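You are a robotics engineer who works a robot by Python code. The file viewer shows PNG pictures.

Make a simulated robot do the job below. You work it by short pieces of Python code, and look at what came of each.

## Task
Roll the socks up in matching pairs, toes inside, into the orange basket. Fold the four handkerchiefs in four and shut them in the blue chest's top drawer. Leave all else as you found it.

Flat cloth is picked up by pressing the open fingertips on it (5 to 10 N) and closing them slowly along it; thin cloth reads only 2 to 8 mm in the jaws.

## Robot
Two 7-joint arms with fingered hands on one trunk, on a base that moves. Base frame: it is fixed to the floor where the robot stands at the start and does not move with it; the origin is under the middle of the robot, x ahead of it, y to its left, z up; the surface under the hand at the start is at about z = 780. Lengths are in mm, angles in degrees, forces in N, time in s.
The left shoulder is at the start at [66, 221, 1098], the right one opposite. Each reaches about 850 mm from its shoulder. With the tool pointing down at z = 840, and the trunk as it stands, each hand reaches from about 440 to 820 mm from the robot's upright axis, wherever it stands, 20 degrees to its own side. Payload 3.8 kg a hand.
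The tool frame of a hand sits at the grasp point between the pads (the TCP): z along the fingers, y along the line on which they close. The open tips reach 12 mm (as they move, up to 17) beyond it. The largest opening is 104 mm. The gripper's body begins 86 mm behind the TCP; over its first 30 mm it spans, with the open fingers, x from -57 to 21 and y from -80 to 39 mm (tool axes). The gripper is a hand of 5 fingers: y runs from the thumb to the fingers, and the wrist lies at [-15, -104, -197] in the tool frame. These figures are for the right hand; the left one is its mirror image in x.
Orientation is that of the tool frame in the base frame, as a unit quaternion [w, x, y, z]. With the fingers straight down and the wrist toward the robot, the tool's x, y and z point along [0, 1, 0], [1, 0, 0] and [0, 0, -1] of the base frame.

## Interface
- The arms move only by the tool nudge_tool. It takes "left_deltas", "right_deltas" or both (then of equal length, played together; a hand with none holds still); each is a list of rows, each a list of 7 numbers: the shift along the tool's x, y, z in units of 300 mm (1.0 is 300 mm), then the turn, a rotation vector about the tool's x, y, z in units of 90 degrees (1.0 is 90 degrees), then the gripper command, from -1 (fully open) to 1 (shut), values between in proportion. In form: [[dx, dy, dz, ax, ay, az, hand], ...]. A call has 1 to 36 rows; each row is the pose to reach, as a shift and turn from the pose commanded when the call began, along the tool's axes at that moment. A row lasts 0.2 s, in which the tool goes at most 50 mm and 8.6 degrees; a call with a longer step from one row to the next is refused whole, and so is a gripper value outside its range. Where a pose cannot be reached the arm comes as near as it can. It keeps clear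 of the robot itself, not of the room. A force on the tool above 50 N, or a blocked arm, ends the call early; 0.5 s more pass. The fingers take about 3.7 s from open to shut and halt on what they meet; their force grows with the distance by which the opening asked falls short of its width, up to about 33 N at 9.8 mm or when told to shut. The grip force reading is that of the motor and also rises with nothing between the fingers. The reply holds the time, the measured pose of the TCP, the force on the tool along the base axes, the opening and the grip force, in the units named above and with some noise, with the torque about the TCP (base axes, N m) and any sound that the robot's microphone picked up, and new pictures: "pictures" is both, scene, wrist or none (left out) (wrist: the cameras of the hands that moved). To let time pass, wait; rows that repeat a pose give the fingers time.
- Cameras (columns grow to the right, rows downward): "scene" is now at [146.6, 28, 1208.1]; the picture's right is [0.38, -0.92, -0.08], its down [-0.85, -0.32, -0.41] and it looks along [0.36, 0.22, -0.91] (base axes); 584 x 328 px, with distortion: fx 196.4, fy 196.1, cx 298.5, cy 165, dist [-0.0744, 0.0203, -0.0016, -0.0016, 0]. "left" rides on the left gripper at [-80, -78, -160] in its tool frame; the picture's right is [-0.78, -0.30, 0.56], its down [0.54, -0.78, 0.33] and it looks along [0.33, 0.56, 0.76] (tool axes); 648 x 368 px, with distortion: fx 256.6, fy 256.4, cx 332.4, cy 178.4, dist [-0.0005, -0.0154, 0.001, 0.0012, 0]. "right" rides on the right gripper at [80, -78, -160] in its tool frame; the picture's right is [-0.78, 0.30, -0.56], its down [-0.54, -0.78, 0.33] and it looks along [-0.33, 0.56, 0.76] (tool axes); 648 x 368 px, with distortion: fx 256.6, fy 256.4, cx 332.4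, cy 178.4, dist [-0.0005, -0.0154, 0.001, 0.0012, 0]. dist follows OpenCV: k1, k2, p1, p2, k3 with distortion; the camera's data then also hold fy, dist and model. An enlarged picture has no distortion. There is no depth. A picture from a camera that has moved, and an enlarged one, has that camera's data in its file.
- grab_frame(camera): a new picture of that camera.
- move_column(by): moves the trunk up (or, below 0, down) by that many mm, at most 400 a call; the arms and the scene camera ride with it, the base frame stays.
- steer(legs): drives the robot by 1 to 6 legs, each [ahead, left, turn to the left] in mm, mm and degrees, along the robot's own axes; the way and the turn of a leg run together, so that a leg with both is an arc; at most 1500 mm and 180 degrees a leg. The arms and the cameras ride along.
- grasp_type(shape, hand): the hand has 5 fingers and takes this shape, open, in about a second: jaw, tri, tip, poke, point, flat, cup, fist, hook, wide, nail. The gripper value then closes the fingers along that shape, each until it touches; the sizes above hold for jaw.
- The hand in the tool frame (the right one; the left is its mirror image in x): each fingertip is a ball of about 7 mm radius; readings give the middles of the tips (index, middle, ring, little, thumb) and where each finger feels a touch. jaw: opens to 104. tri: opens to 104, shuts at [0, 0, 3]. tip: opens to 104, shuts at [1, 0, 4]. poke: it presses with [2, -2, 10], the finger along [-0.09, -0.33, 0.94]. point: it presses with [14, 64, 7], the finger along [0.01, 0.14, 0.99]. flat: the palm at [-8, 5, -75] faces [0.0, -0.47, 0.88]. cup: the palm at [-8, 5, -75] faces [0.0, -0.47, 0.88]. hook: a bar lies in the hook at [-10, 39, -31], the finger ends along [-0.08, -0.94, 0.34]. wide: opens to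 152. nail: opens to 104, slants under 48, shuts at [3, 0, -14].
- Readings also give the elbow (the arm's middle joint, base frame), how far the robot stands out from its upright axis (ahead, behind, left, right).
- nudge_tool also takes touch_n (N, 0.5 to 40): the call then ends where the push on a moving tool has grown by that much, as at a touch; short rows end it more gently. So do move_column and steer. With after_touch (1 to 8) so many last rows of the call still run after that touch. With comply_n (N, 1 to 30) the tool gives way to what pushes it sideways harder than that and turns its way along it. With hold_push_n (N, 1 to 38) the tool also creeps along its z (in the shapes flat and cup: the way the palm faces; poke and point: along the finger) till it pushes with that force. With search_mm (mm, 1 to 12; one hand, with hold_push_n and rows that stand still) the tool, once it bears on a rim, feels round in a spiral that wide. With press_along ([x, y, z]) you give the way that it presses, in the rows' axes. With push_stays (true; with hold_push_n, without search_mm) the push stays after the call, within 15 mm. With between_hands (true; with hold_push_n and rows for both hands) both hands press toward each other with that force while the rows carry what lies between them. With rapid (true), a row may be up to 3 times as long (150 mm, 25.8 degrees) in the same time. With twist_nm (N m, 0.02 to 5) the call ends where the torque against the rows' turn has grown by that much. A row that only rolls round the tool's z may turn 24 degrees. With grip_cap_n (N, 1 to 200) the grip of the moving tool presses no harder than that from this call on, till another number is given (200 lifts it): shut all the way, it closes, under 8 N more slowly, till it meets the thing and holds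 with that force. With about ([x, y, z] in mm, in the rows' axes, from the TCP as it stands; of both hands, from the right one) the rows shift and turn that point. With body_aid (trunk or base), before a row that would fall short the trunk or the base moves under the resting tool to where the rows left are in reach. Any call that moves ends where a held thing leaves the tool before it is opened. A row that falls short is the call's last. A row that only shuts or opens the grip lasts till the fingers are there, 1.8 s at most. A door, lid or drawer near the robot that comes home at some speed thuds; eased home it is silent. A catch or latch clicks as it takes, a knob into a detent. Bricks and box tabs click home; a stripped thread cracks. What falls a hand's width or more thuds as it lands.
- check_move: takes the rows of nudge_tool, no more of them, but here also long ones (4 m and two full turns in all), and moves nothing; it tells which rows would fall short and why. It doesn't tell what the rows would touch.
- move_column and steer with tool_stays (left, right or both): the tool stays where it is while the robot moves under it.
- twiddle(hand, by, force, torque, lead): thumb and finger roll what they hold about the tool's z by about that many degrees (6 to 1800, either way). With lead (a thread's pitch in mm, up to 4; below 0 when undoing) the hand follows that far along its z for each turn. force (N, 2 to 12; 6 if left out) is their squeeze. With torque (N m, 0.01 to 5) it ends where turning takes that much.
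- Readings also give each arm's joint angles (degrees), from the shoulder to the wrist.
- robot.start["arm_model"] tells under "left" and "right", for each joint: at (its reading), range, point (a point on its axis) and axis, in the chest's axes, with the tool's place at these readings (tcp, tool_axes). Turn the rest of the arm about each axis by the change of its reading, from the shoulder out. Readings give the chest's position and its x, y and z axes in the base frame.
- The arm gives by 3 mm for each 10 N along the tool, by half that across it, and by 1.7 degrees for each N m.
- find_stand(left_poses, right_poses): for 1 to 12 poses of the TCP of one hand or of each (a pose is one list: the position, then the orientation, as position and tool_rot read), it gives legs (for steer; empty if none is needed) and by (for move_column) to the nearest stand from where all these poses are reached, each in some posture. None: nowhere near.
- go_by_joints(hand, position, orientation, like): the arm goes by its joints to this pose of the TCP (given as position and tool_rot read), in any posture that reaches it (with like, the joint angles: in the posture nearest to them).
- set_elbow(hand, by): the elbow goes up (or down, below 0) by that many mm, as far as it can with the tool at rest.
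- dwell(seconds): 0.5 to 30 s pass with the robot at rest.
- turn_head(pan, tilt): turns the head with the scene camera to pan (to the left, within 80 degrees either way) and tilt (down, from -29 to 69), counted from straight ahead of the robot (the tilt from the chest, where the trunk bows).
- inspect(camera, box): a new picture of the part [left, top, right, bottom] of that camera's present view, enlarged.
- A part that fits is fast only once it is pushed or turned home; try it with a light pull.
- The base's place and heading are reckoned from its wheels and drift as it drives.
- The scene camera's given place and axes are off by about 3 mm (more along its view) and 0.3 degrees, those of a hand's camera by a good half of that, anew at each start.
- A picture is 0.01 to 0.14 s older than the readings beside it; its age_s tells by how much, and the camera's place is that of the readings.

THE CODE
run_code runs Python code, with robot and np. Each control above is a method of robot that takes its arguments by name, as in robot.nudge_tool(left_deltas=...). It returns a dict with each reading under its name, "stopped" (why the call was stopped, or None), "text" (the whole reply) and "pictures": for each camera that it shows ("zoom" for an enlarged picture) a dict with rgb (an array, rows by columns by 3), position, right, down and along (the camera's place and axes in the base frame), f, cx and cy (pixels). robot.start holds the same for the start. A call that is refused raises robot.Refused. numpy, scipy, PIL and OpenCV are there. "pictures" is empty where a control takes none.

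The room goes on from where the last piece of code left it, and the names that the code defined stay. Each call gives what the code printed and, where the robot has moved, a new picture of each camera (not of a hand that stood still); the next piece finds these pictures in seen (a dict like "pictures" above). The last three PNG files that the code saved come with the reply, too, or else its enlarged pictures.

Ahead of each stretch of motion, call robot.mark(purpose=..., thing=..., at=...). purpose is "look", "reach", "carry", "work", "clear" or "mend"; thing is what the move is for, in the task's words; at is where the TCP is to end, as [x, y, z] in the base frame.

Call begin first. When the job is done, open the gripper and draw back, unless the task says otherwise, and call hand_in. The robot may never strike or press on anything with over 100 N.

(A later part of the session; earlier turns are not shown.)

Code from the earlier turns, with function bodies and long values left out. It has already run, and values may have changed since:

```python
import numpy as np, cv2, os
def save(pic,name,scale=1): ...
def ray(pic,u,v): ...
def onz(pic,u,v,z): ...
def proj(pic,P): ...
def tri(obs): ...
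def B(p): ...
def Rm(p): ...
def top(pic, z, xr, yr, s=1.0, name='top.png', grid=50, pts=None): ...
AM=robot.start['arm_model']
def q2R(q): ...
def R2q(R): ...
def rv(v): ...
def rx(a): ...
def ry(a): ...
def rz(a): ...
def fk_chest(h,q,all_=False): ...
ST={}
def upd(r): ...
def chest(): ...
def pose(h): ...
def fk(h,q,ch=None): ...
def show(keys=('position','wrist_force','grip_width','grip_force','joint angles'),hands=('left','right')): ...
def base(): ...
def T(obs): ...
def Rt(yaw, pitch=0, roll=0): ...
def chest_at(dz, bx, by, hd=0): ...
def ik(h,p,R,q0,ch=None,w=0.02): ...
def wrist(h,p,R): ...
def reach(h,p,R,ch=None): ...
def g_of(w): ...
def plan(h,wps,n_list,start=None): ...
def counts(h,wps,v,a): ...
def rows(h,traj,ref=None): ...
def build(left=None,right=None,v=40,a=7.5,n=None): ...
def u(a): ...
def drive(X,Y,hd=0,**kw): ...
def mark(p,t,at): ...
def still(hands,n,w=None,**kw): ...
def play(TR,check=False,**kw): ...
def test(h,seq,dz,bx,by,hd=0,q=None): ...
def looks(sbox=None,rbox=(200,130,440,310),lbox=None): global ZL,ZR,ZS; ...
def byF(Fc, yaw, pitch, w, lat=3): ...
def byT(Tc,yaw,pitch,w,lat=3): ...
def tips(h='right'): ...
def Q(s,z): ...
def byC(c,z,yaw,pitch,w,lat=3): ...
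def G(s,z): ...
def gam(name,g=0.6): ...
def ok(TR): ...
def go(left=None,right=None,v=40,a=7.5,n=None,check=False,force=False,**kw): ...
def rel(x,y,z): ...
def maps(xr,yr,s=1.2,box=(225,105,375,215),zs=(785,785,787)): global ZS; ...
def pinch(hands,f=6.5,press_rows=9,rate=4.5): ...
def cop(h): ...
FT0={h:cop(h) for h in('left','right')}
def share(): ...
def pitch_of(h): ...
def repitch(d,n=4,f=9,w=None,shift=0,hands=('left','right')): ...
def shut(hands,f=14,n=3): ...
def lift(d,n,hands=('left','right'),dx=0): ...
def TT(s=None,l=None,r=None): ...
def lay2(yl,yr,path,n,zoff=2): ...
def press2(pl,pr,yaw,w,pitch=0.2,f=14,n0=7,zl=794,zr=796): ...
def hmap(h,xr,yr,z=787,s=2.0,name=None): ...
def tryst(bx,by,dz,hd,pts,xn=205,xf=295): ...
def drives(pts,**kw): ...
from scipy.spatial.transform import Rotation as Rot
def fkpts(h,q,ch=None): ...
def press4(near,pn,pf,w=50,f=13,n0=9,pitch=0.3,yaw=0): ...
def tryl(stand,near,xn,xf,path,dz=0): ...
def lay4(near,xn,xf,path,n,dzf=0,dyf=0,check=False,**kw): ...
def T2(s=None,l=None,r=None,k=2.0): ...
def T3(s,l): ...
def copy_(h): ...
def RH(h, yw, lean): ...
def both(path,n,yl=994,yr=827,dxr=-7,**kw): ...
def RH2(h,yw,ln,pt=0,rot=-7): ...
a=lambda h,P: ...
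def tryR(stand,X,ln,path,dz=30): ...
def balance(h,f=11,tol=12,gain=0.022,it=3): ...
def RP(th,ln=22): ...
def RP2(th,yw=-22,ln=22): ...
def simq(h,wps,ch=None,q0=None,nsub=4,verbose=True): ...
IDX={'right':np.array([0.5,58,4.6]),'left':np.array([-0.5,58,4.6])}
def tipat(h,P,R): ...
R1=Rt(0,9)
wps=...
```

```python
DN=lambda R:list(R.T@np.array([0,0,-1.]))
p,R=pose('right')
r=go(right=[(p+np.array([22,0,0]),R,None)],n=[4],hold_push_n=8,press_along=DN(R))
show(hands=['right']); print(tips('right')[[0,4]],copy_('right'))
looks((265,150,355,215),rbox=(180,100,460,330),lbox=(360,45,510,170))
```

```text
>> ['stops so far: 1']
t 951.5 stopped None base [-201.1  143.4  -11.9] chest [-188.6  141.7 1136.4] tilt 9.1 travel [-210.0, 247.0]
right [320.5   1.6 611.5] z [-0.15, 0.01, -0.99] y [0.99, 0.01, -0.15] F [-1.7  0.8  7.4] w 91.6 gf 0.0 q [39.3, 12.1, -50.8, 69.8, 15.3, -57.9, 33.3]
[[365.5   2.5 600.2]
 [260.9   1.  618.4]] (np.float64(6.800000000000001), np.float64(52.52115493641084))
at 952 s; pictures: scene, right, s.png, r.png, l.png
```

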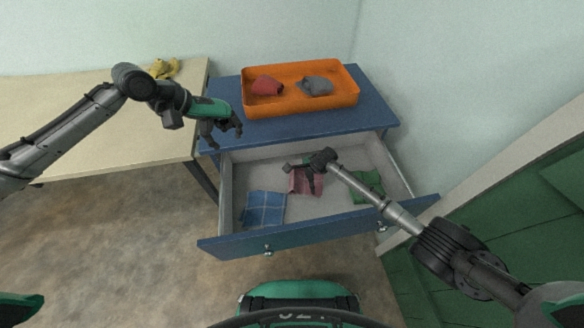

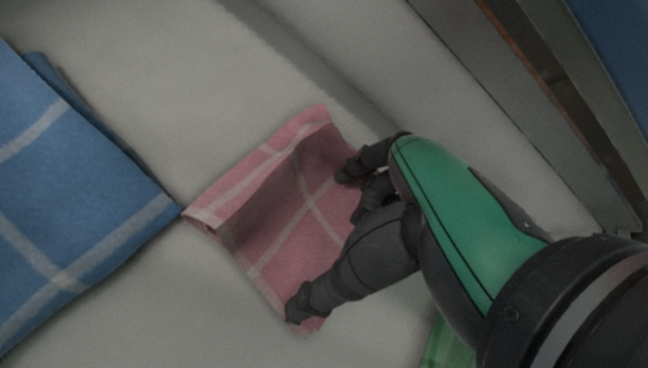

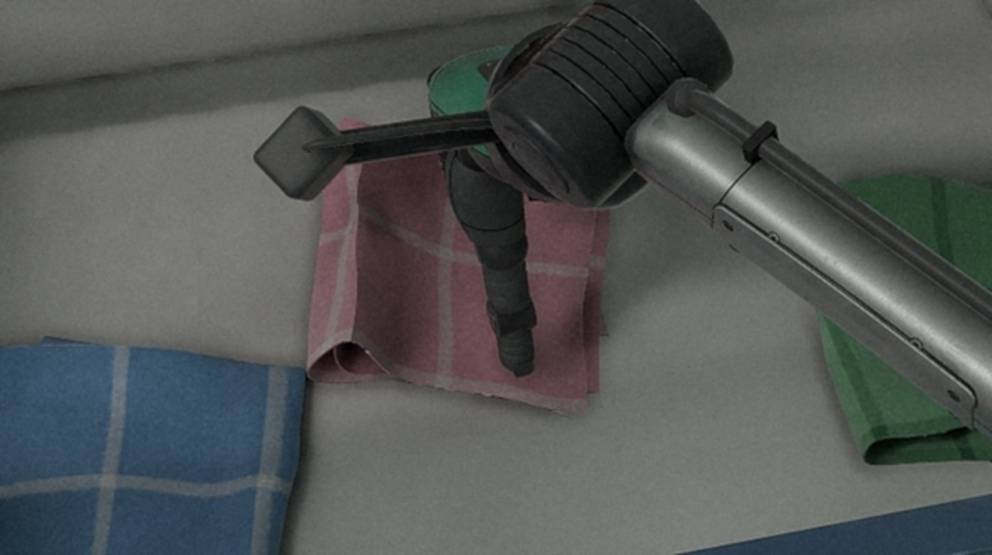

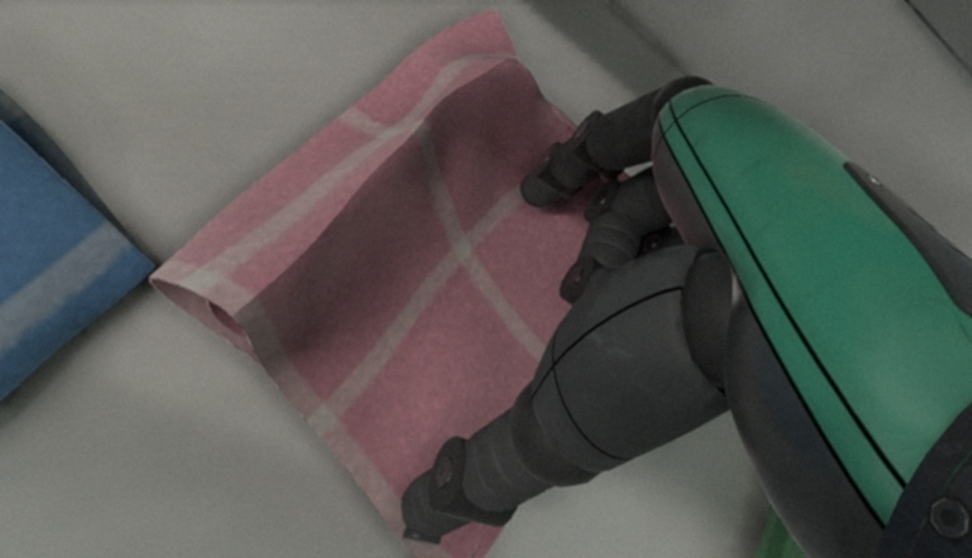

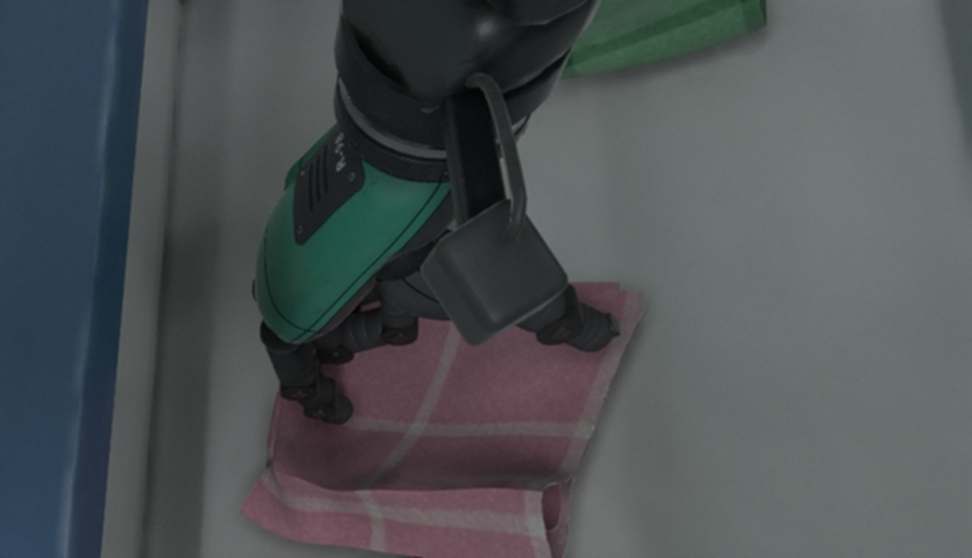

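```python
p,R=pose('right')
r=go(right=[(p+np.array([34,-10,0]),R,None)],n=[6],hold_push_n=7,press_along=DN(R))
show(hands=['right']); print(tips('right')[[0,4]],copy_('right'))
looks((265,145,355,210),rbox=(180,100,460,330),lbox=(350,45,500,170))
```

```text
>> ['stops so far: 1']
t 956.1 stopped None base [-201.1  143.4  -11.9] chest [-188.4  141.9 1136.4] tilt 9.1 travel [-210.0, 247.0]
right [354.3  -7.3 611.1] z [-0.15, 0.0, -0.99] y [0.99, 0.01, -0.15] F [-1.3  0.8  7. ] w 91.4 gf 0.0 q [44.6, 7.9, -49.7, 58.6, 18.3, -54.2, 28.8]
[[403.7  -7.9 599.9]
 [294.7  -8.  618.1]] (np.float64(6.4), np.float64(47.57628868221923))
at 957 s; pictures: scene, right, s.png, r.png, l.png
```

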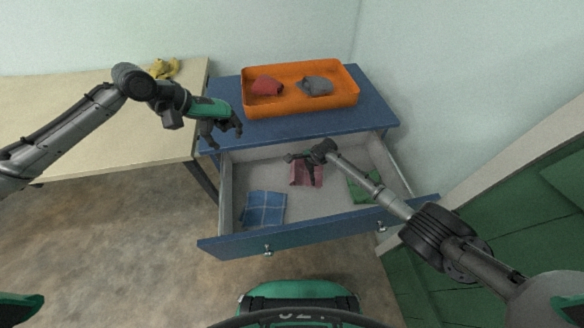

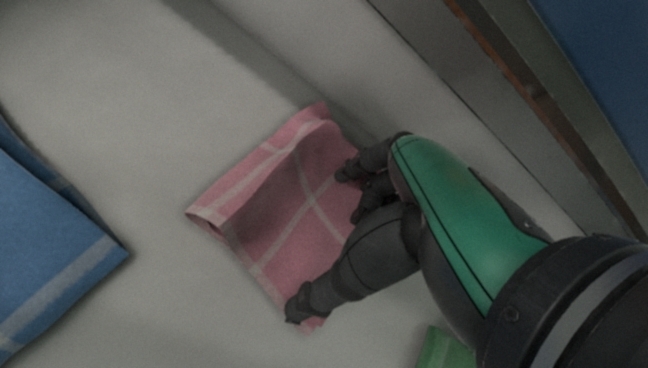

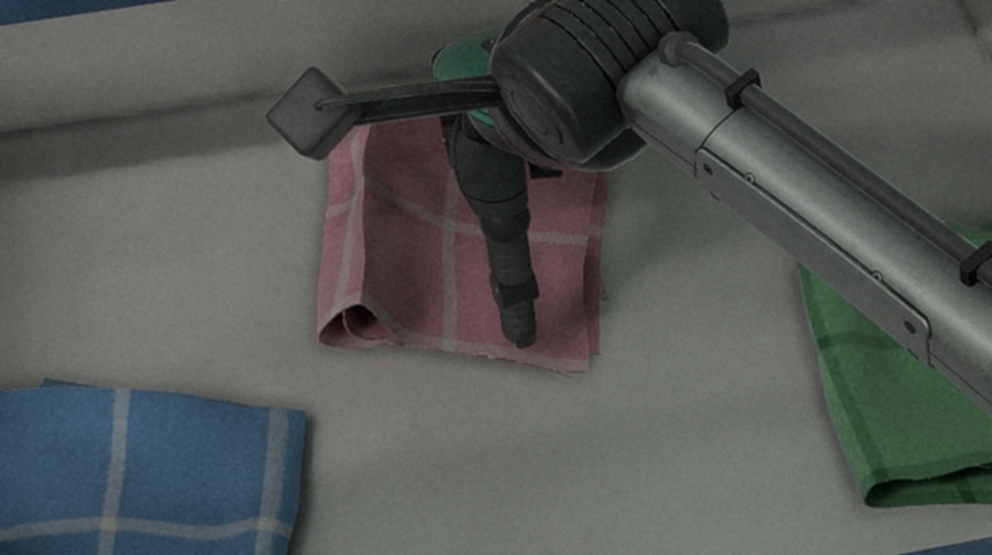

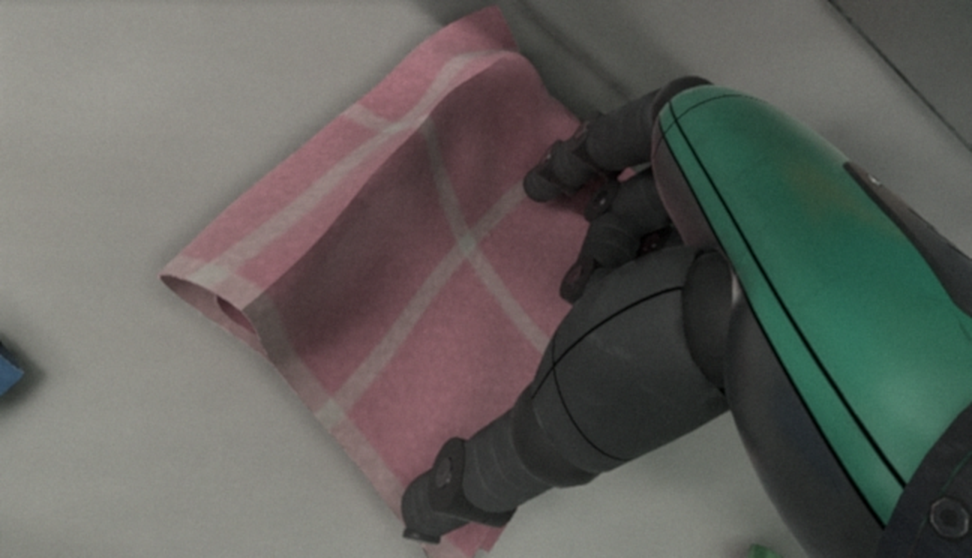

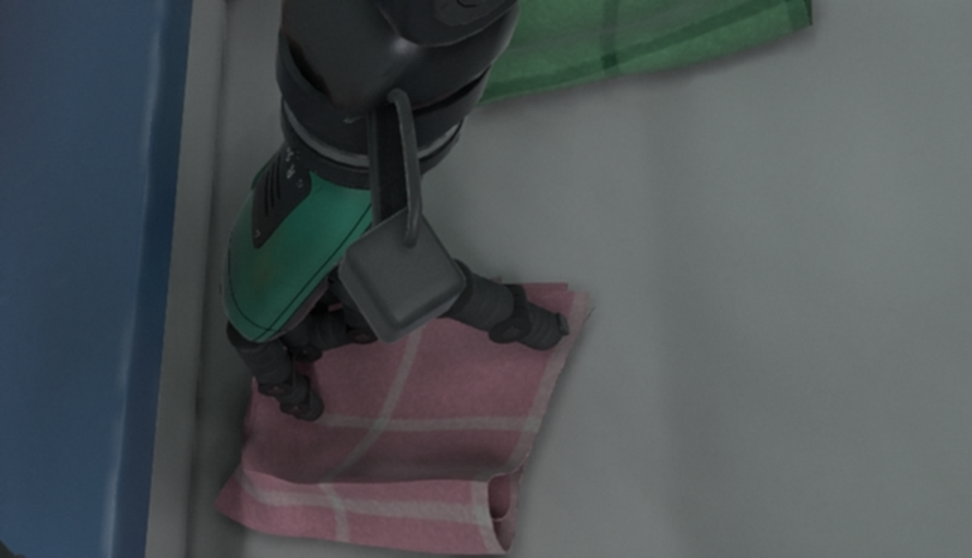

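```python
R2=Rt(0,14)
mark('work','pink handkerchief: draw the short corner out',tipat('right',(322,-62,597),R2))
p,R=pose('right')
r=go(right=[(p+np.array([-8,0,26]),R,104),(tipat('right',(345,-50,630),R2),R2,104),(tipat('right',(326,-66,618),R2),R2,104)],n=[3,3,2])
show(hands=['right']); print(tips('right')[[0,4]])
ZS=robot.inspect(camera='scene',box=[275,145,345,200])['pictures']['zoom']
ZL=robot.inspect(camera='left',box=[355,55,480,160])['pictures']['zoom']
ZR=robot.inspect(camera='right',box=[250,90,400,230])['pictures']['zoom']
save(ZS,'s.png',2); save(ZL,'l.png',2); save(ZR,'r.png',2)
```

```text
>> ['stops so far: 1']
t 959.2 stopped None base [-201.   143.5  -11.9] chest [-188.1  141.4 1136.2] tilt 9.2 travel [-210.0, 247.0]
right [270.4 -67.2 635.4] z [-0.25, -0.0, -0.97] y [0.97, -0.01, -0.25] F [0.6 0.9 1. ] w 98.7 gf 0.1 q [34.5, 24.2, -45.6, 84.9, 23.7, -67.9, 28.4]
[[326.  -66.7 618.1]
 [211.8 -67.2 648.7]]
at 959 s; pictures: scene, right, s.png, l.png, r.png
```

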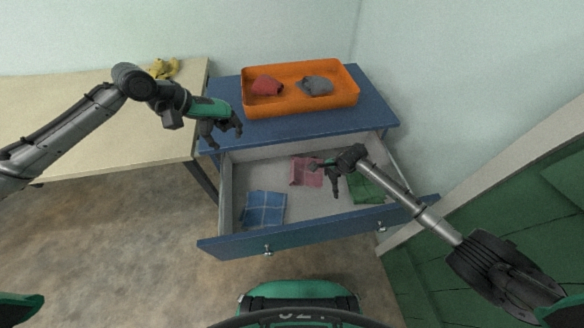

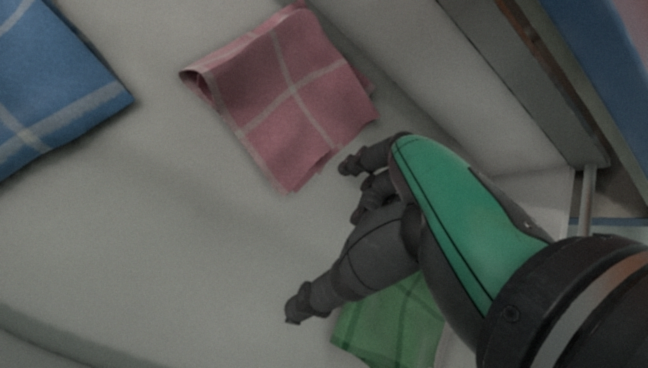

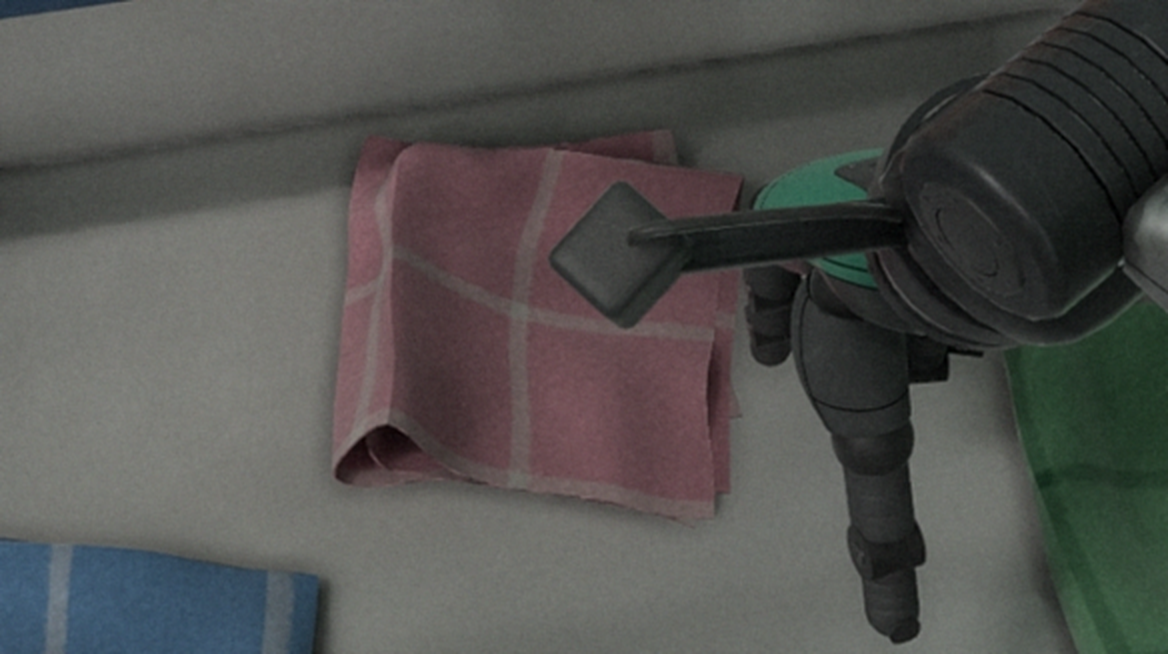

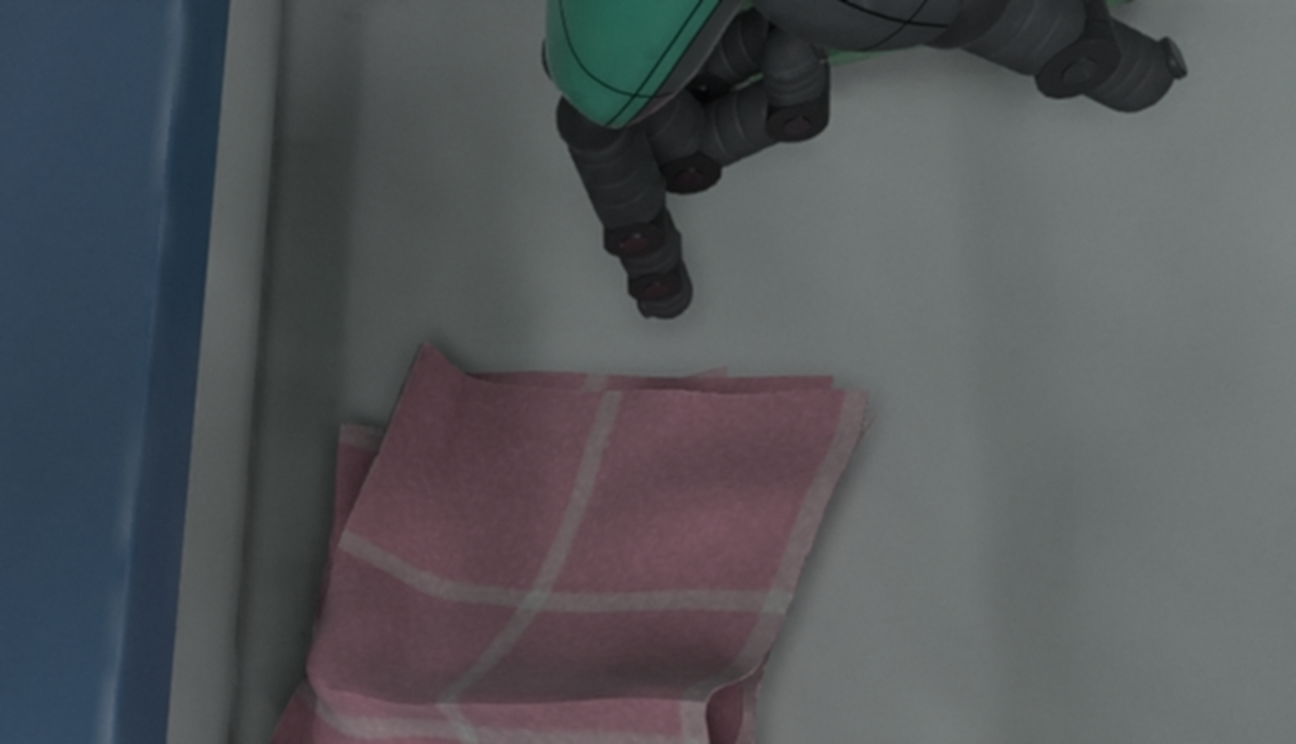

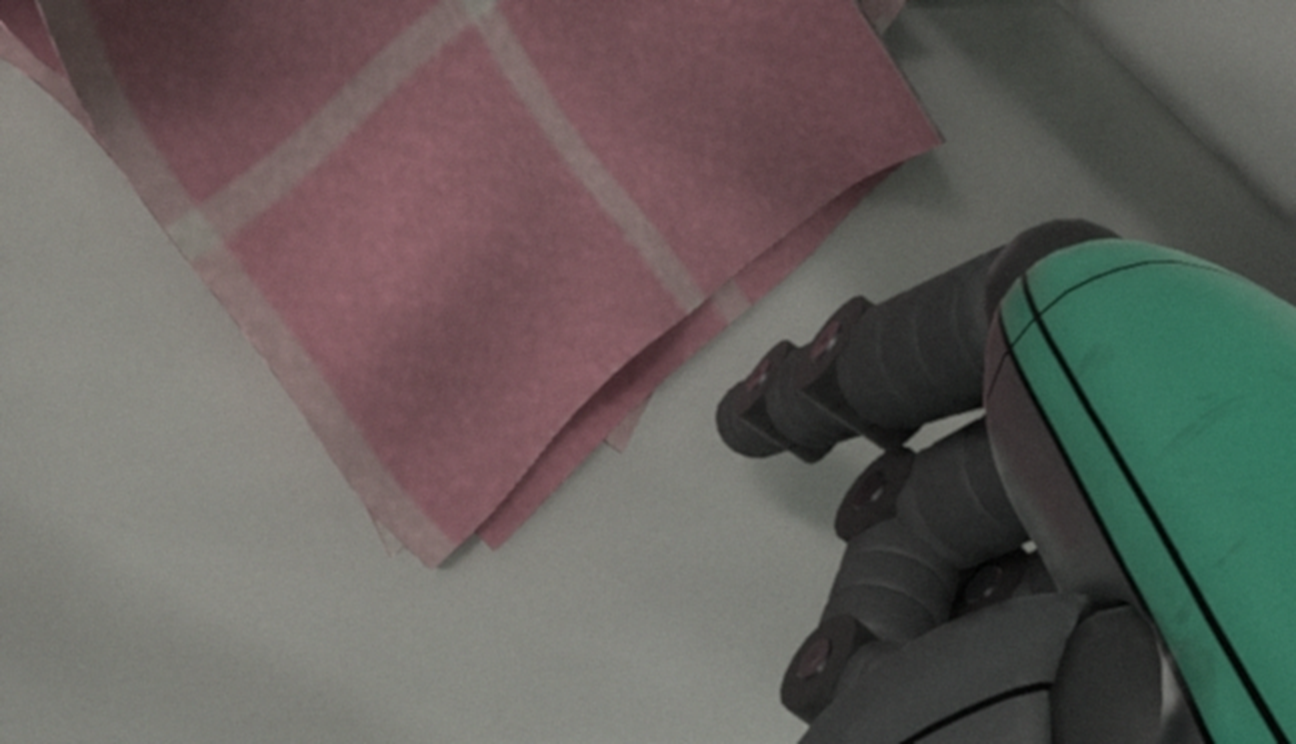

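```python
tp=tips('right')[0]
print('tip px',proj(ZR,B(np.array([tp])))*2)
for nm,(u,v) in dict(C=(621,451),Cin=(605,441),Cedge=(652,395),Bc=(494,549),A=(438,568),D=(390,556),Bstripe=(740,313),topfar=(944,140)).items():
    print(nm,[Rm(onz(ZR,u/2,v/2,z)).round(1) for z in (589.5,592)])
print(T2((740,416),(725,368),(621,451)))
```

```text
tip px [[744.2 419.5]]
C [array([319.7, -59.5, 589.5]), array([318.8, -58.7, 592. ])]
Cin [array([319.6, -55.9, 589.5]), array([318.7, -55.1, 592. ])]
Cedge [array([332.4, -59.8, 589.5]), array([331.3, -58.9, 592. ])]
Bc [array([291.7, -47.5, 589.5]), array([291.1, -46.8, 592. ])]
A [array([283.9, -40.5, 589.5]), array([283.3, -39.9, 592. ])]
D [array([281.4, -32.5, 589.5]), array([280.9, -32. , 592. ])]
Bstripe [array([357.2, -67.8, 589.5]), array([355.9, -66.9, 592. ])]
topfar [array([420.9, -91.4, 589.5]), array([418.8, -90.2, 592. ])]
([320.0, -63.0, 588.0], [2.3, 2.3, 3.1])
at 959 s; pictures: none, as the robot has not moved
```

```python
def tipmove(h,P,n=3,R=None,**kw):
    p,R0=pose(h); d=np.array(P,float)-tips(h)[0]
    return go(n=[n],**{h:[(p+d,R0 if R is None else R,None)]},**kw)
FT0['right']=cop('right')
r=tipmove('right',(321.5,-60.5,599.5),n=4)
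print(tips('right')[0],copy_('right'))
ZR=robot.inspect(camera='right',box=[305,135,385,205])['pictures']['zoom']
ZL=robot.inspect(camera='left',box=[395,85,465,135])['pictures']['zoom']
ZS=robot.inspect(camera='scene',box=[300,160,345,195])['pictures']['zoom']
save(ZS,'s.png',2); save(ZL,'l.png',2); save(ZR,'r.png',2)
```

```text
>> ['stops so far: 1']
[320.7 -60.8 598.7] (np.float64(0.0), np.float64(18.57340657912496))
at 960 s; pictures: scene, right, s.png, l.png, r.png
```

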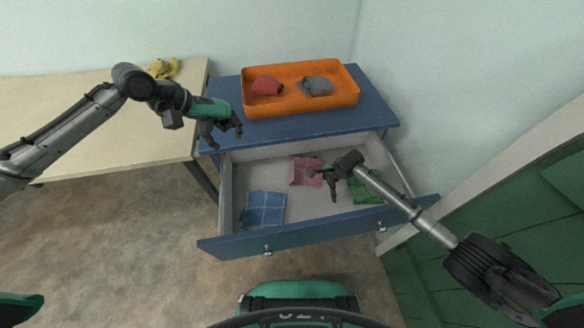

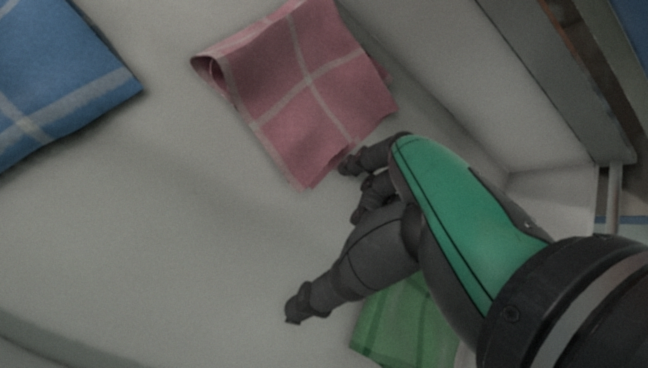

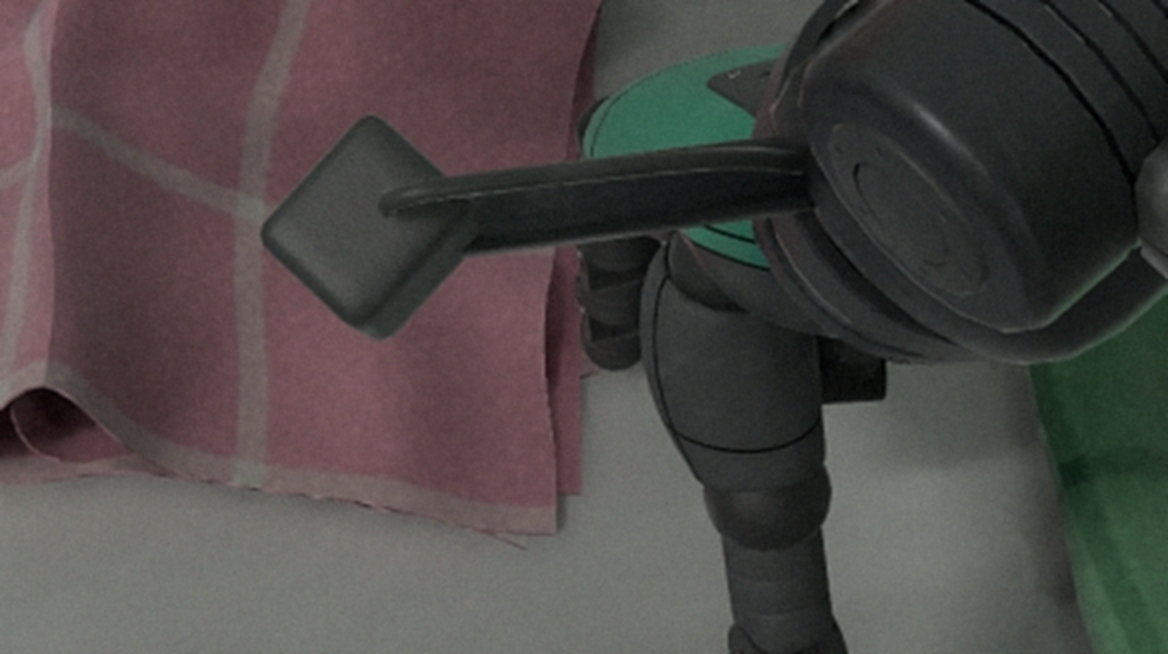

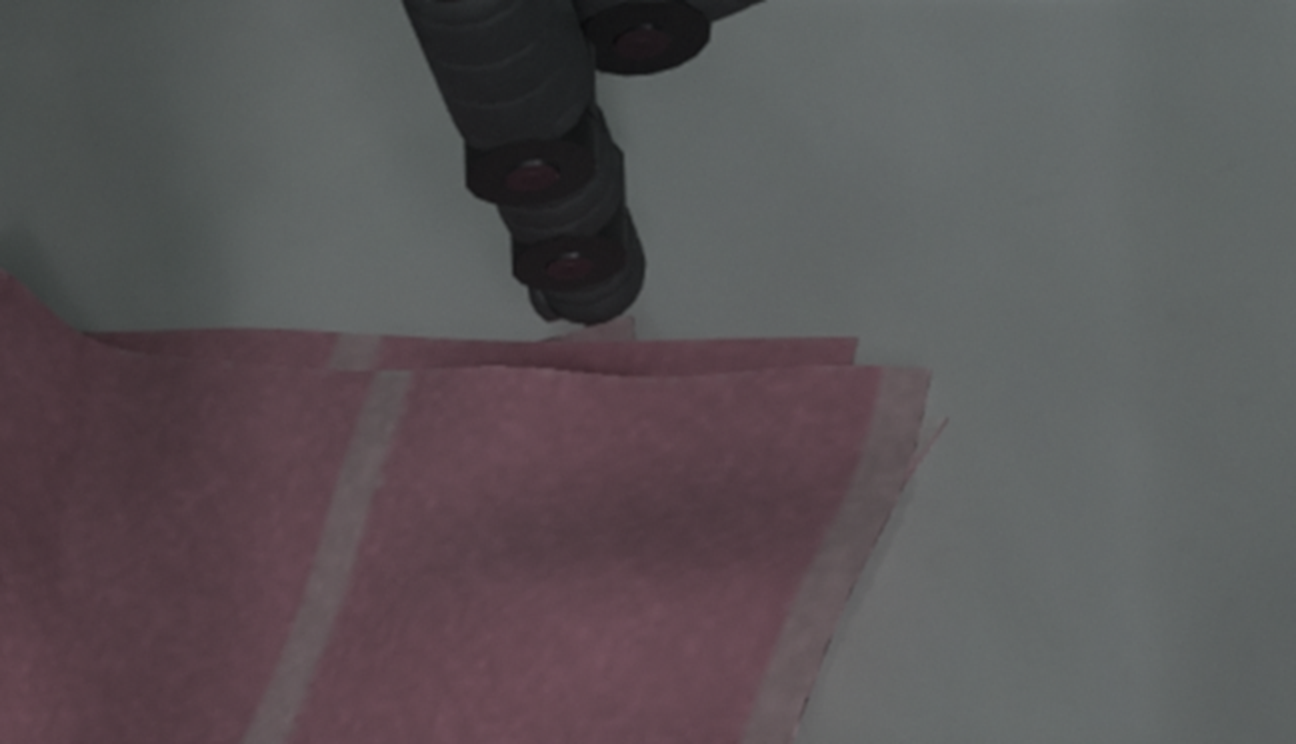

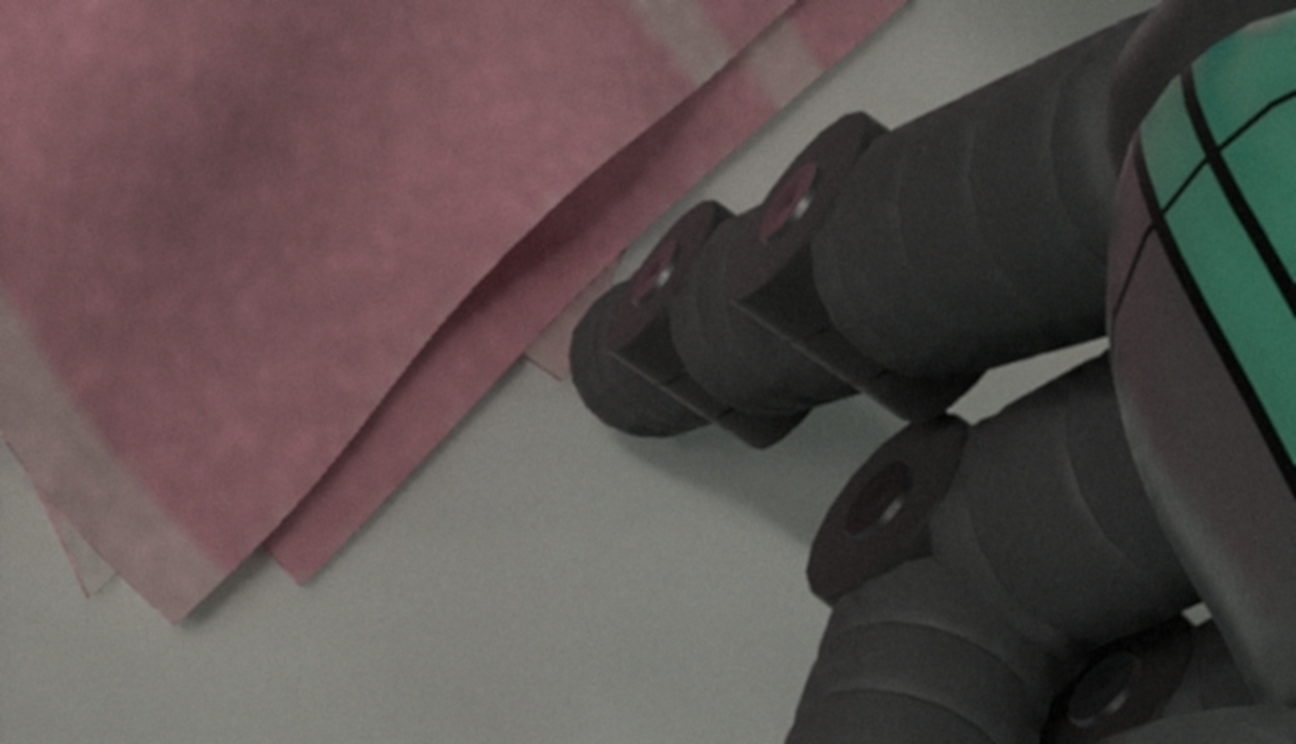

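```python
print('ball',T2((612,340),(594,273),(645,362)))
print('C',T2((600,374),(633,316),(561,379)))
print('Cin',T2((582,378),(635,339),(525,356)))
tp=tips('right')[0]
print('tip px',proj(ZR,B(np.array([tp])))*2, [Rm(onz(ZR,561/2,379/2,z)).round(1) for z in (589,590.5)],Rm(onz(ZR,645/2,362/2,tp[2])).round(1))
```

```text
ball ([323.0, -67.0, 595.0], [1.9, 2.2, 2.9])
C ([320.0, -64.0, 587.0], [2.3, 2.2, 3.2])
Cin ([320.0, -60.0, 588.0], [2.4, 2.3, 3.2])
tip px [[625.6 360.5]] [array([320.2, -60.2, 589. ]), array([319.5, -59.6, 590.5])] [321.6 -62.4 598.7]
at 960 s; pictures: none, as the robot has not moved
```

```python
tp=tips('right')[0]
r=tipmove('right',(tp[0]-0.3,tp[1]+2.6,597),n=2)
p,R=pose('right')
r=still(['right'],3,hold_push_n=4,press_along=DN(R))
print(tips('right')[0],copy_('right'))
p,R=pose('right')
r=go(right=[(p+np.array([-13,0,0]),R,None)],n=[4],hold_push_n=4,press_along=DN(R))
print(tips('right')[0],copy_('right'))
ZR=robot.inspect(camera='right',box=[270,100,400,220])['pictures']['zoom']
ZL=robot.inspect(camera='left',box=[365,70,475,150])['pictures']['zoom']
save(ZL,'l.png',2); save(ZR,'r.png',2)
```

```text
>> ['stops so far: 1']
  >> ['right_touch: [[2.6, 64.0, 6.8], -, -, -, -]', 'stops so far: 1']
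[322.4 -59.2 598.2] (np.float64(2.4), np.float64(66.39259027159356))
  >> ['right_touch: [[4.0, 57.3, 9.8], -, -, -, -]', 'stops so far: 1']
[302.2 -58.1 599.5] (np.float64(4.4), np.float64(69.77626255659592))
at 963 s; pictures: scene, right, l.png, r.png
```

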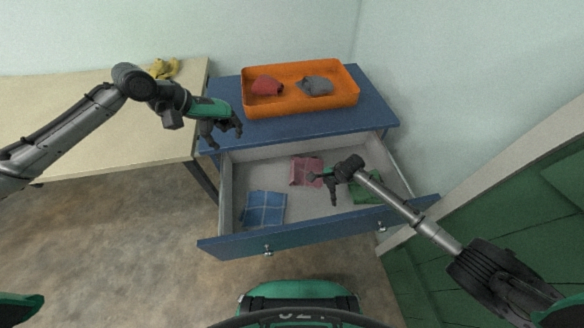

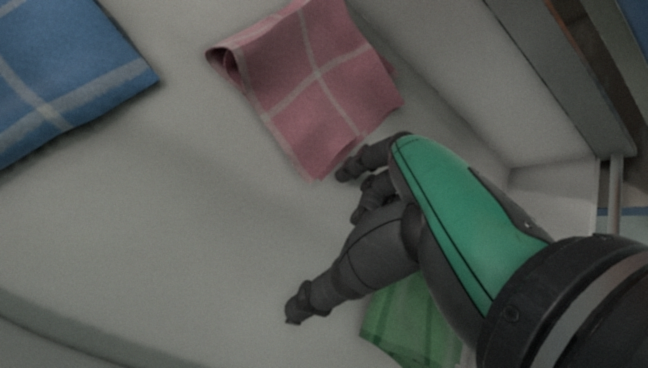

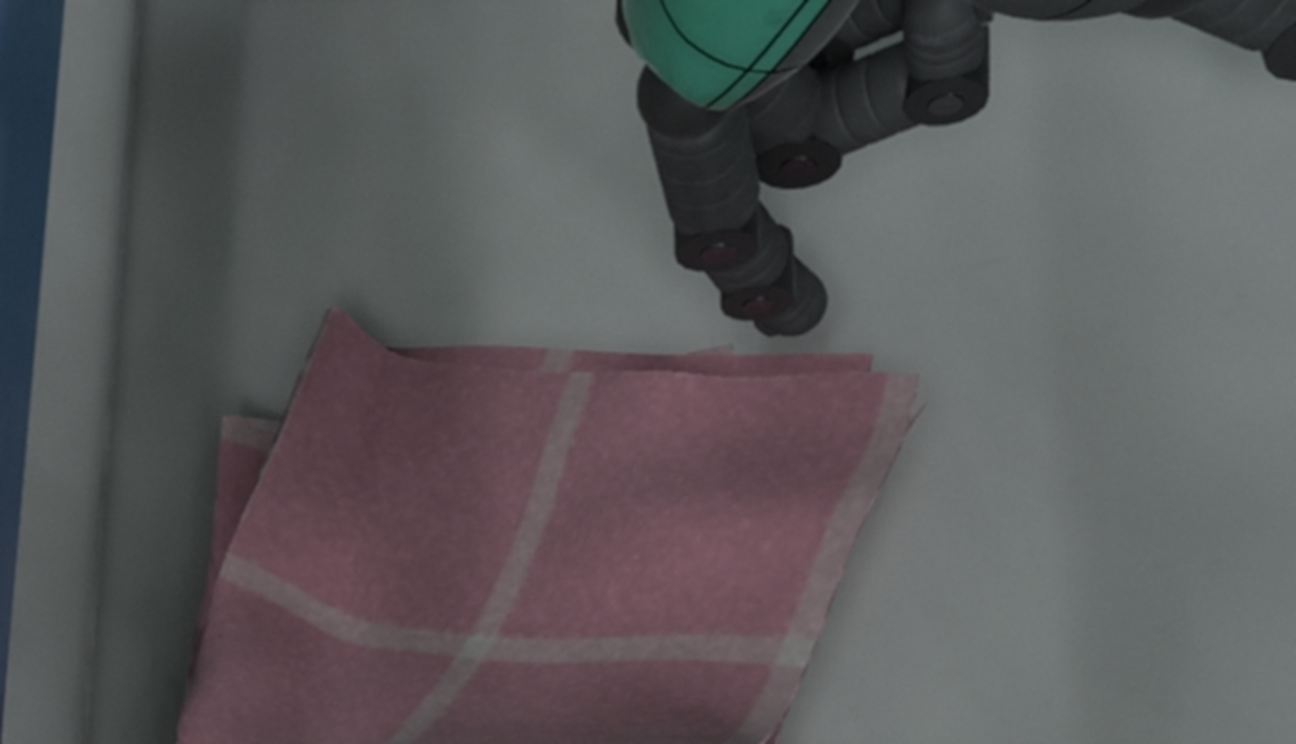

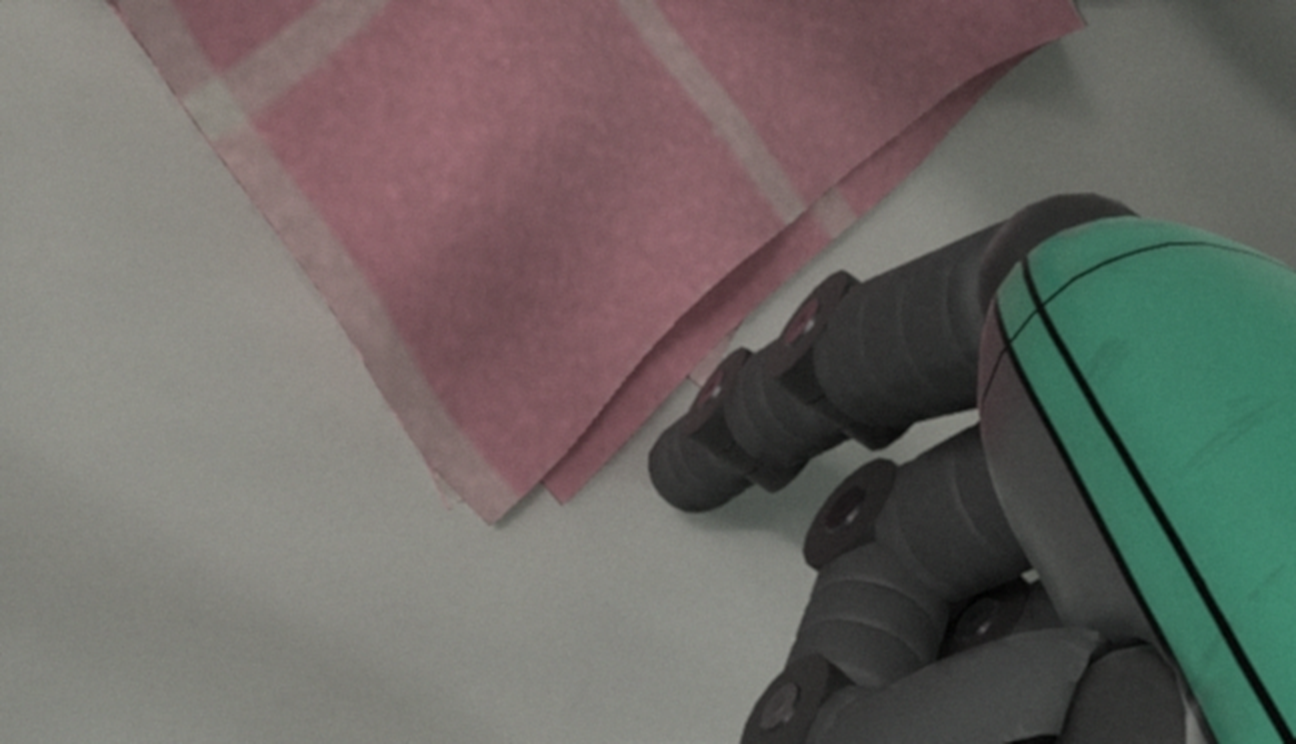

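```python
mark('mend','pink handkerchief: draw the short corner out',tipat('right',(317,-56,598),R2))
p,R=pose('right')
r=go(right=[(p+np.array([2,0,7]),R2,None),(tipat('right',(317,-56,603),R2)+np.array([0.6,0,0]),R2,None)],n=[2,2])
print(tips('right')[0],copy_('right'))
ZR=robot.inspect(camera='right',box=[305,135,385,205])['pictures']['zoom']
ZL=robot.inspect(camera='left',box=[395,85,465,135])['pictures']['zoom']
ZS=robot.inspect(camera='scene',box=[300,160,345,195])['pictures']['zoom']
save(ZS,'s.png',2); save(ZL,'l.png',2); save(ZR,'r.png',2)
```

```text
>> ['stops so far: 1']
[316.6 -57.  602. ] (np.float64(-0.6), np.float64(73.83520229936327))
at 965 s; pictures: scene, right, s.png, l.png, r.png
```

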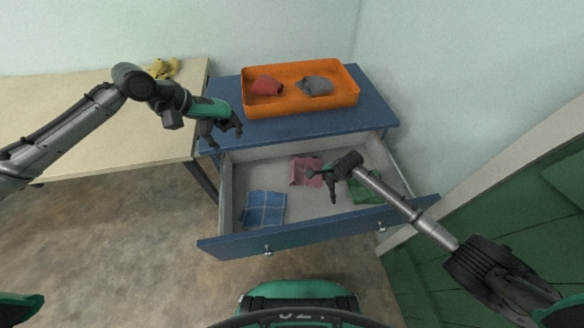

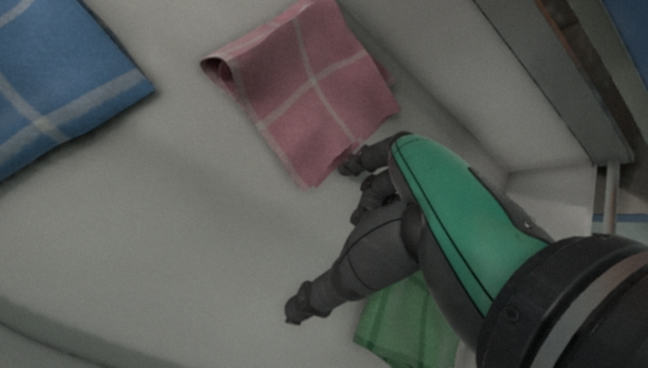

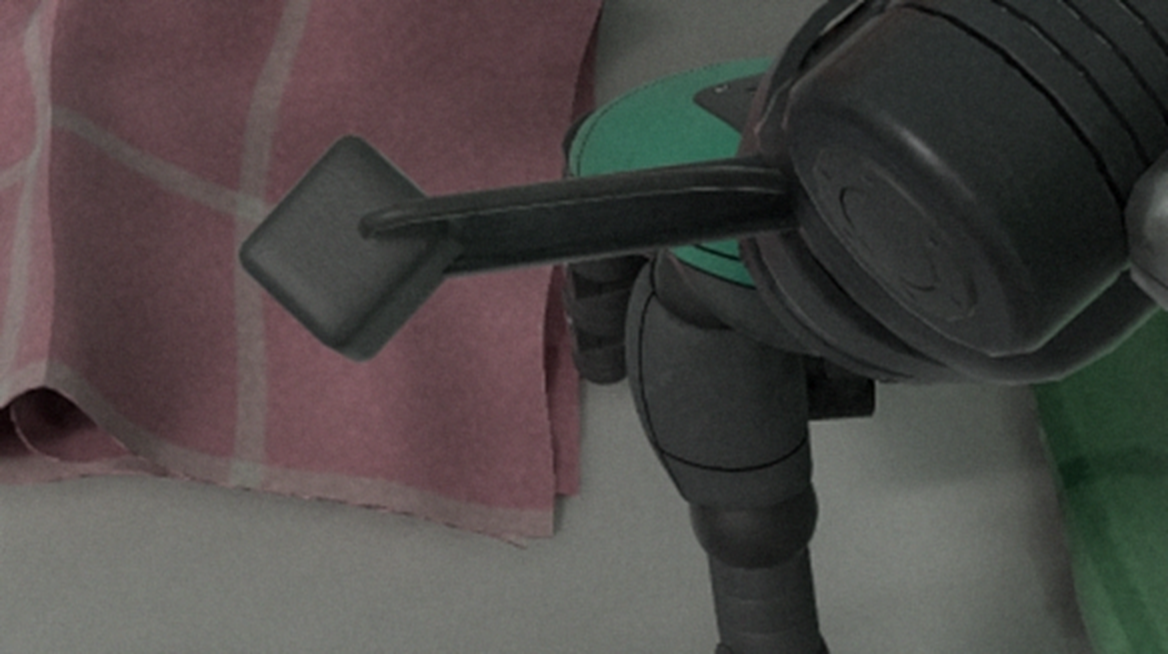

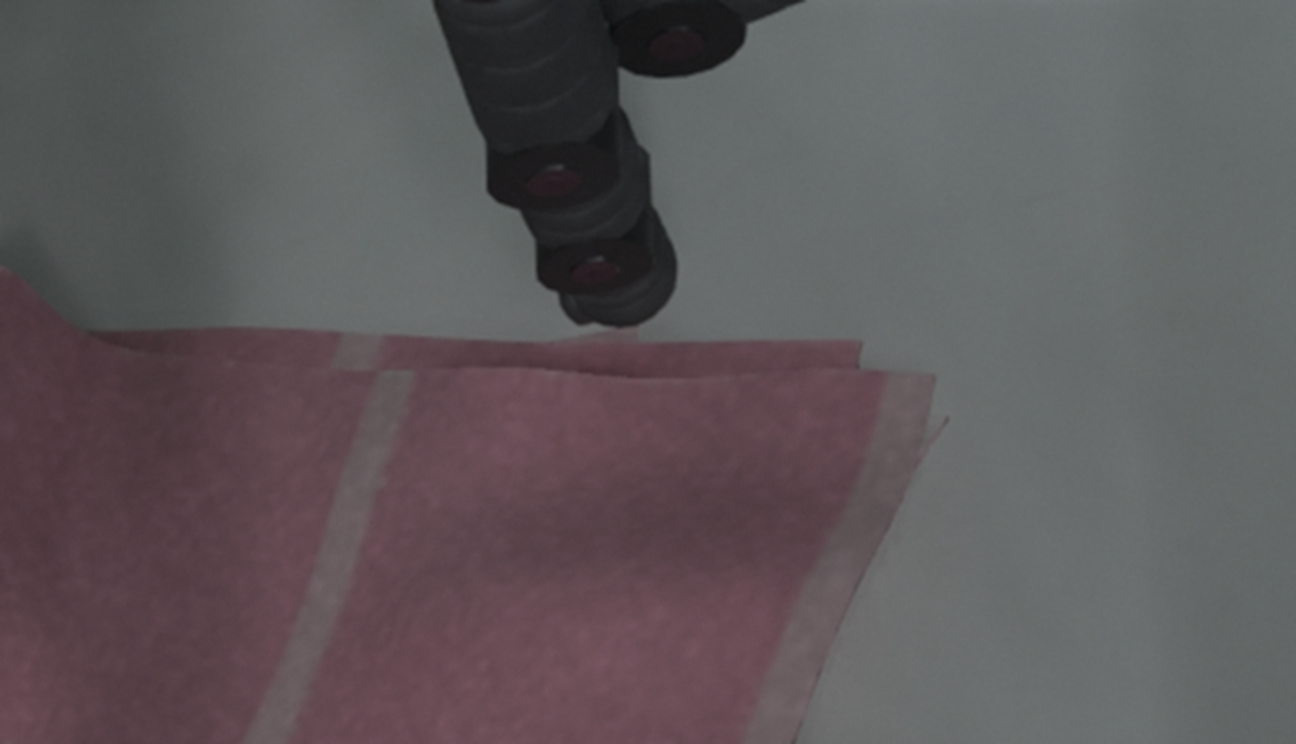

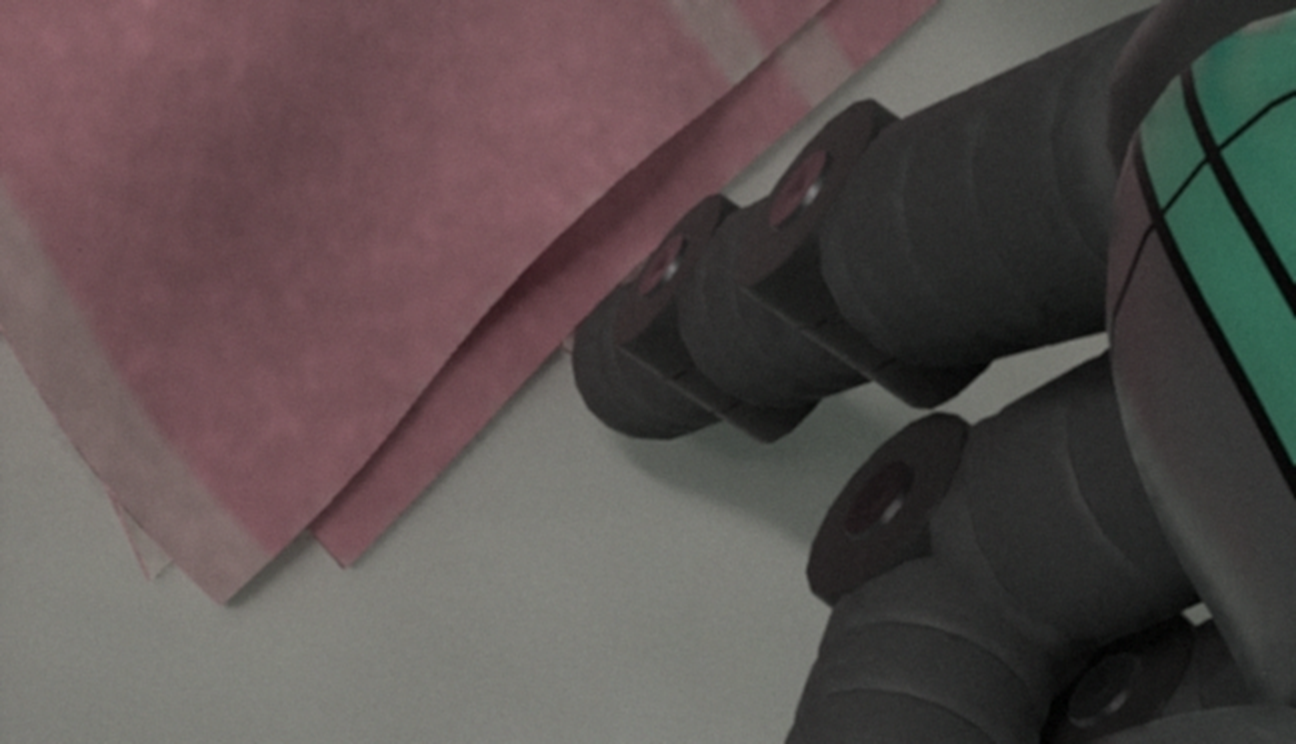

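```python
tp=tips('right')[0]
r=tipmove('right',(tp[0]+2.5,tp[1]+0.6,598.5),n=2)
p,R=pose('right')
r=still(['right'],3,hold_push_n=3,press_along=DN(R))
print(tips('right')[0],copy_('right'))
p,R=pose('right')
r=go(right=[(p+np.array([-9,1,0]),R,None)],n=[3],hold_push_n=3,press_along=DN(R))
print(tips('right')[0],copy_('right'))
ZR=robot.inspect(camera='right',box=[270,100,400,220])['pictures']['zoom']
ZL=robot.inspect(camera='left',box=[365,70,475,150])['pictures']['zoom']
save(ZL,'l.png',2); save(ZR,'r.png',2)
```

```text
>> ['stops so far: 1']
  >> ['stops so far: 1']
[316.8 -56.9 598.6] (np.float64(1.7000000000000002), np.float64(104.64203416868864))
  >> ['stops so far: 1']
[312.5 -56.2 598.7] (np.float64(1.2999999999999998), np.float64(101.44040331292763))
at 970 s; pictures: scene, right, l.png, r.png
```

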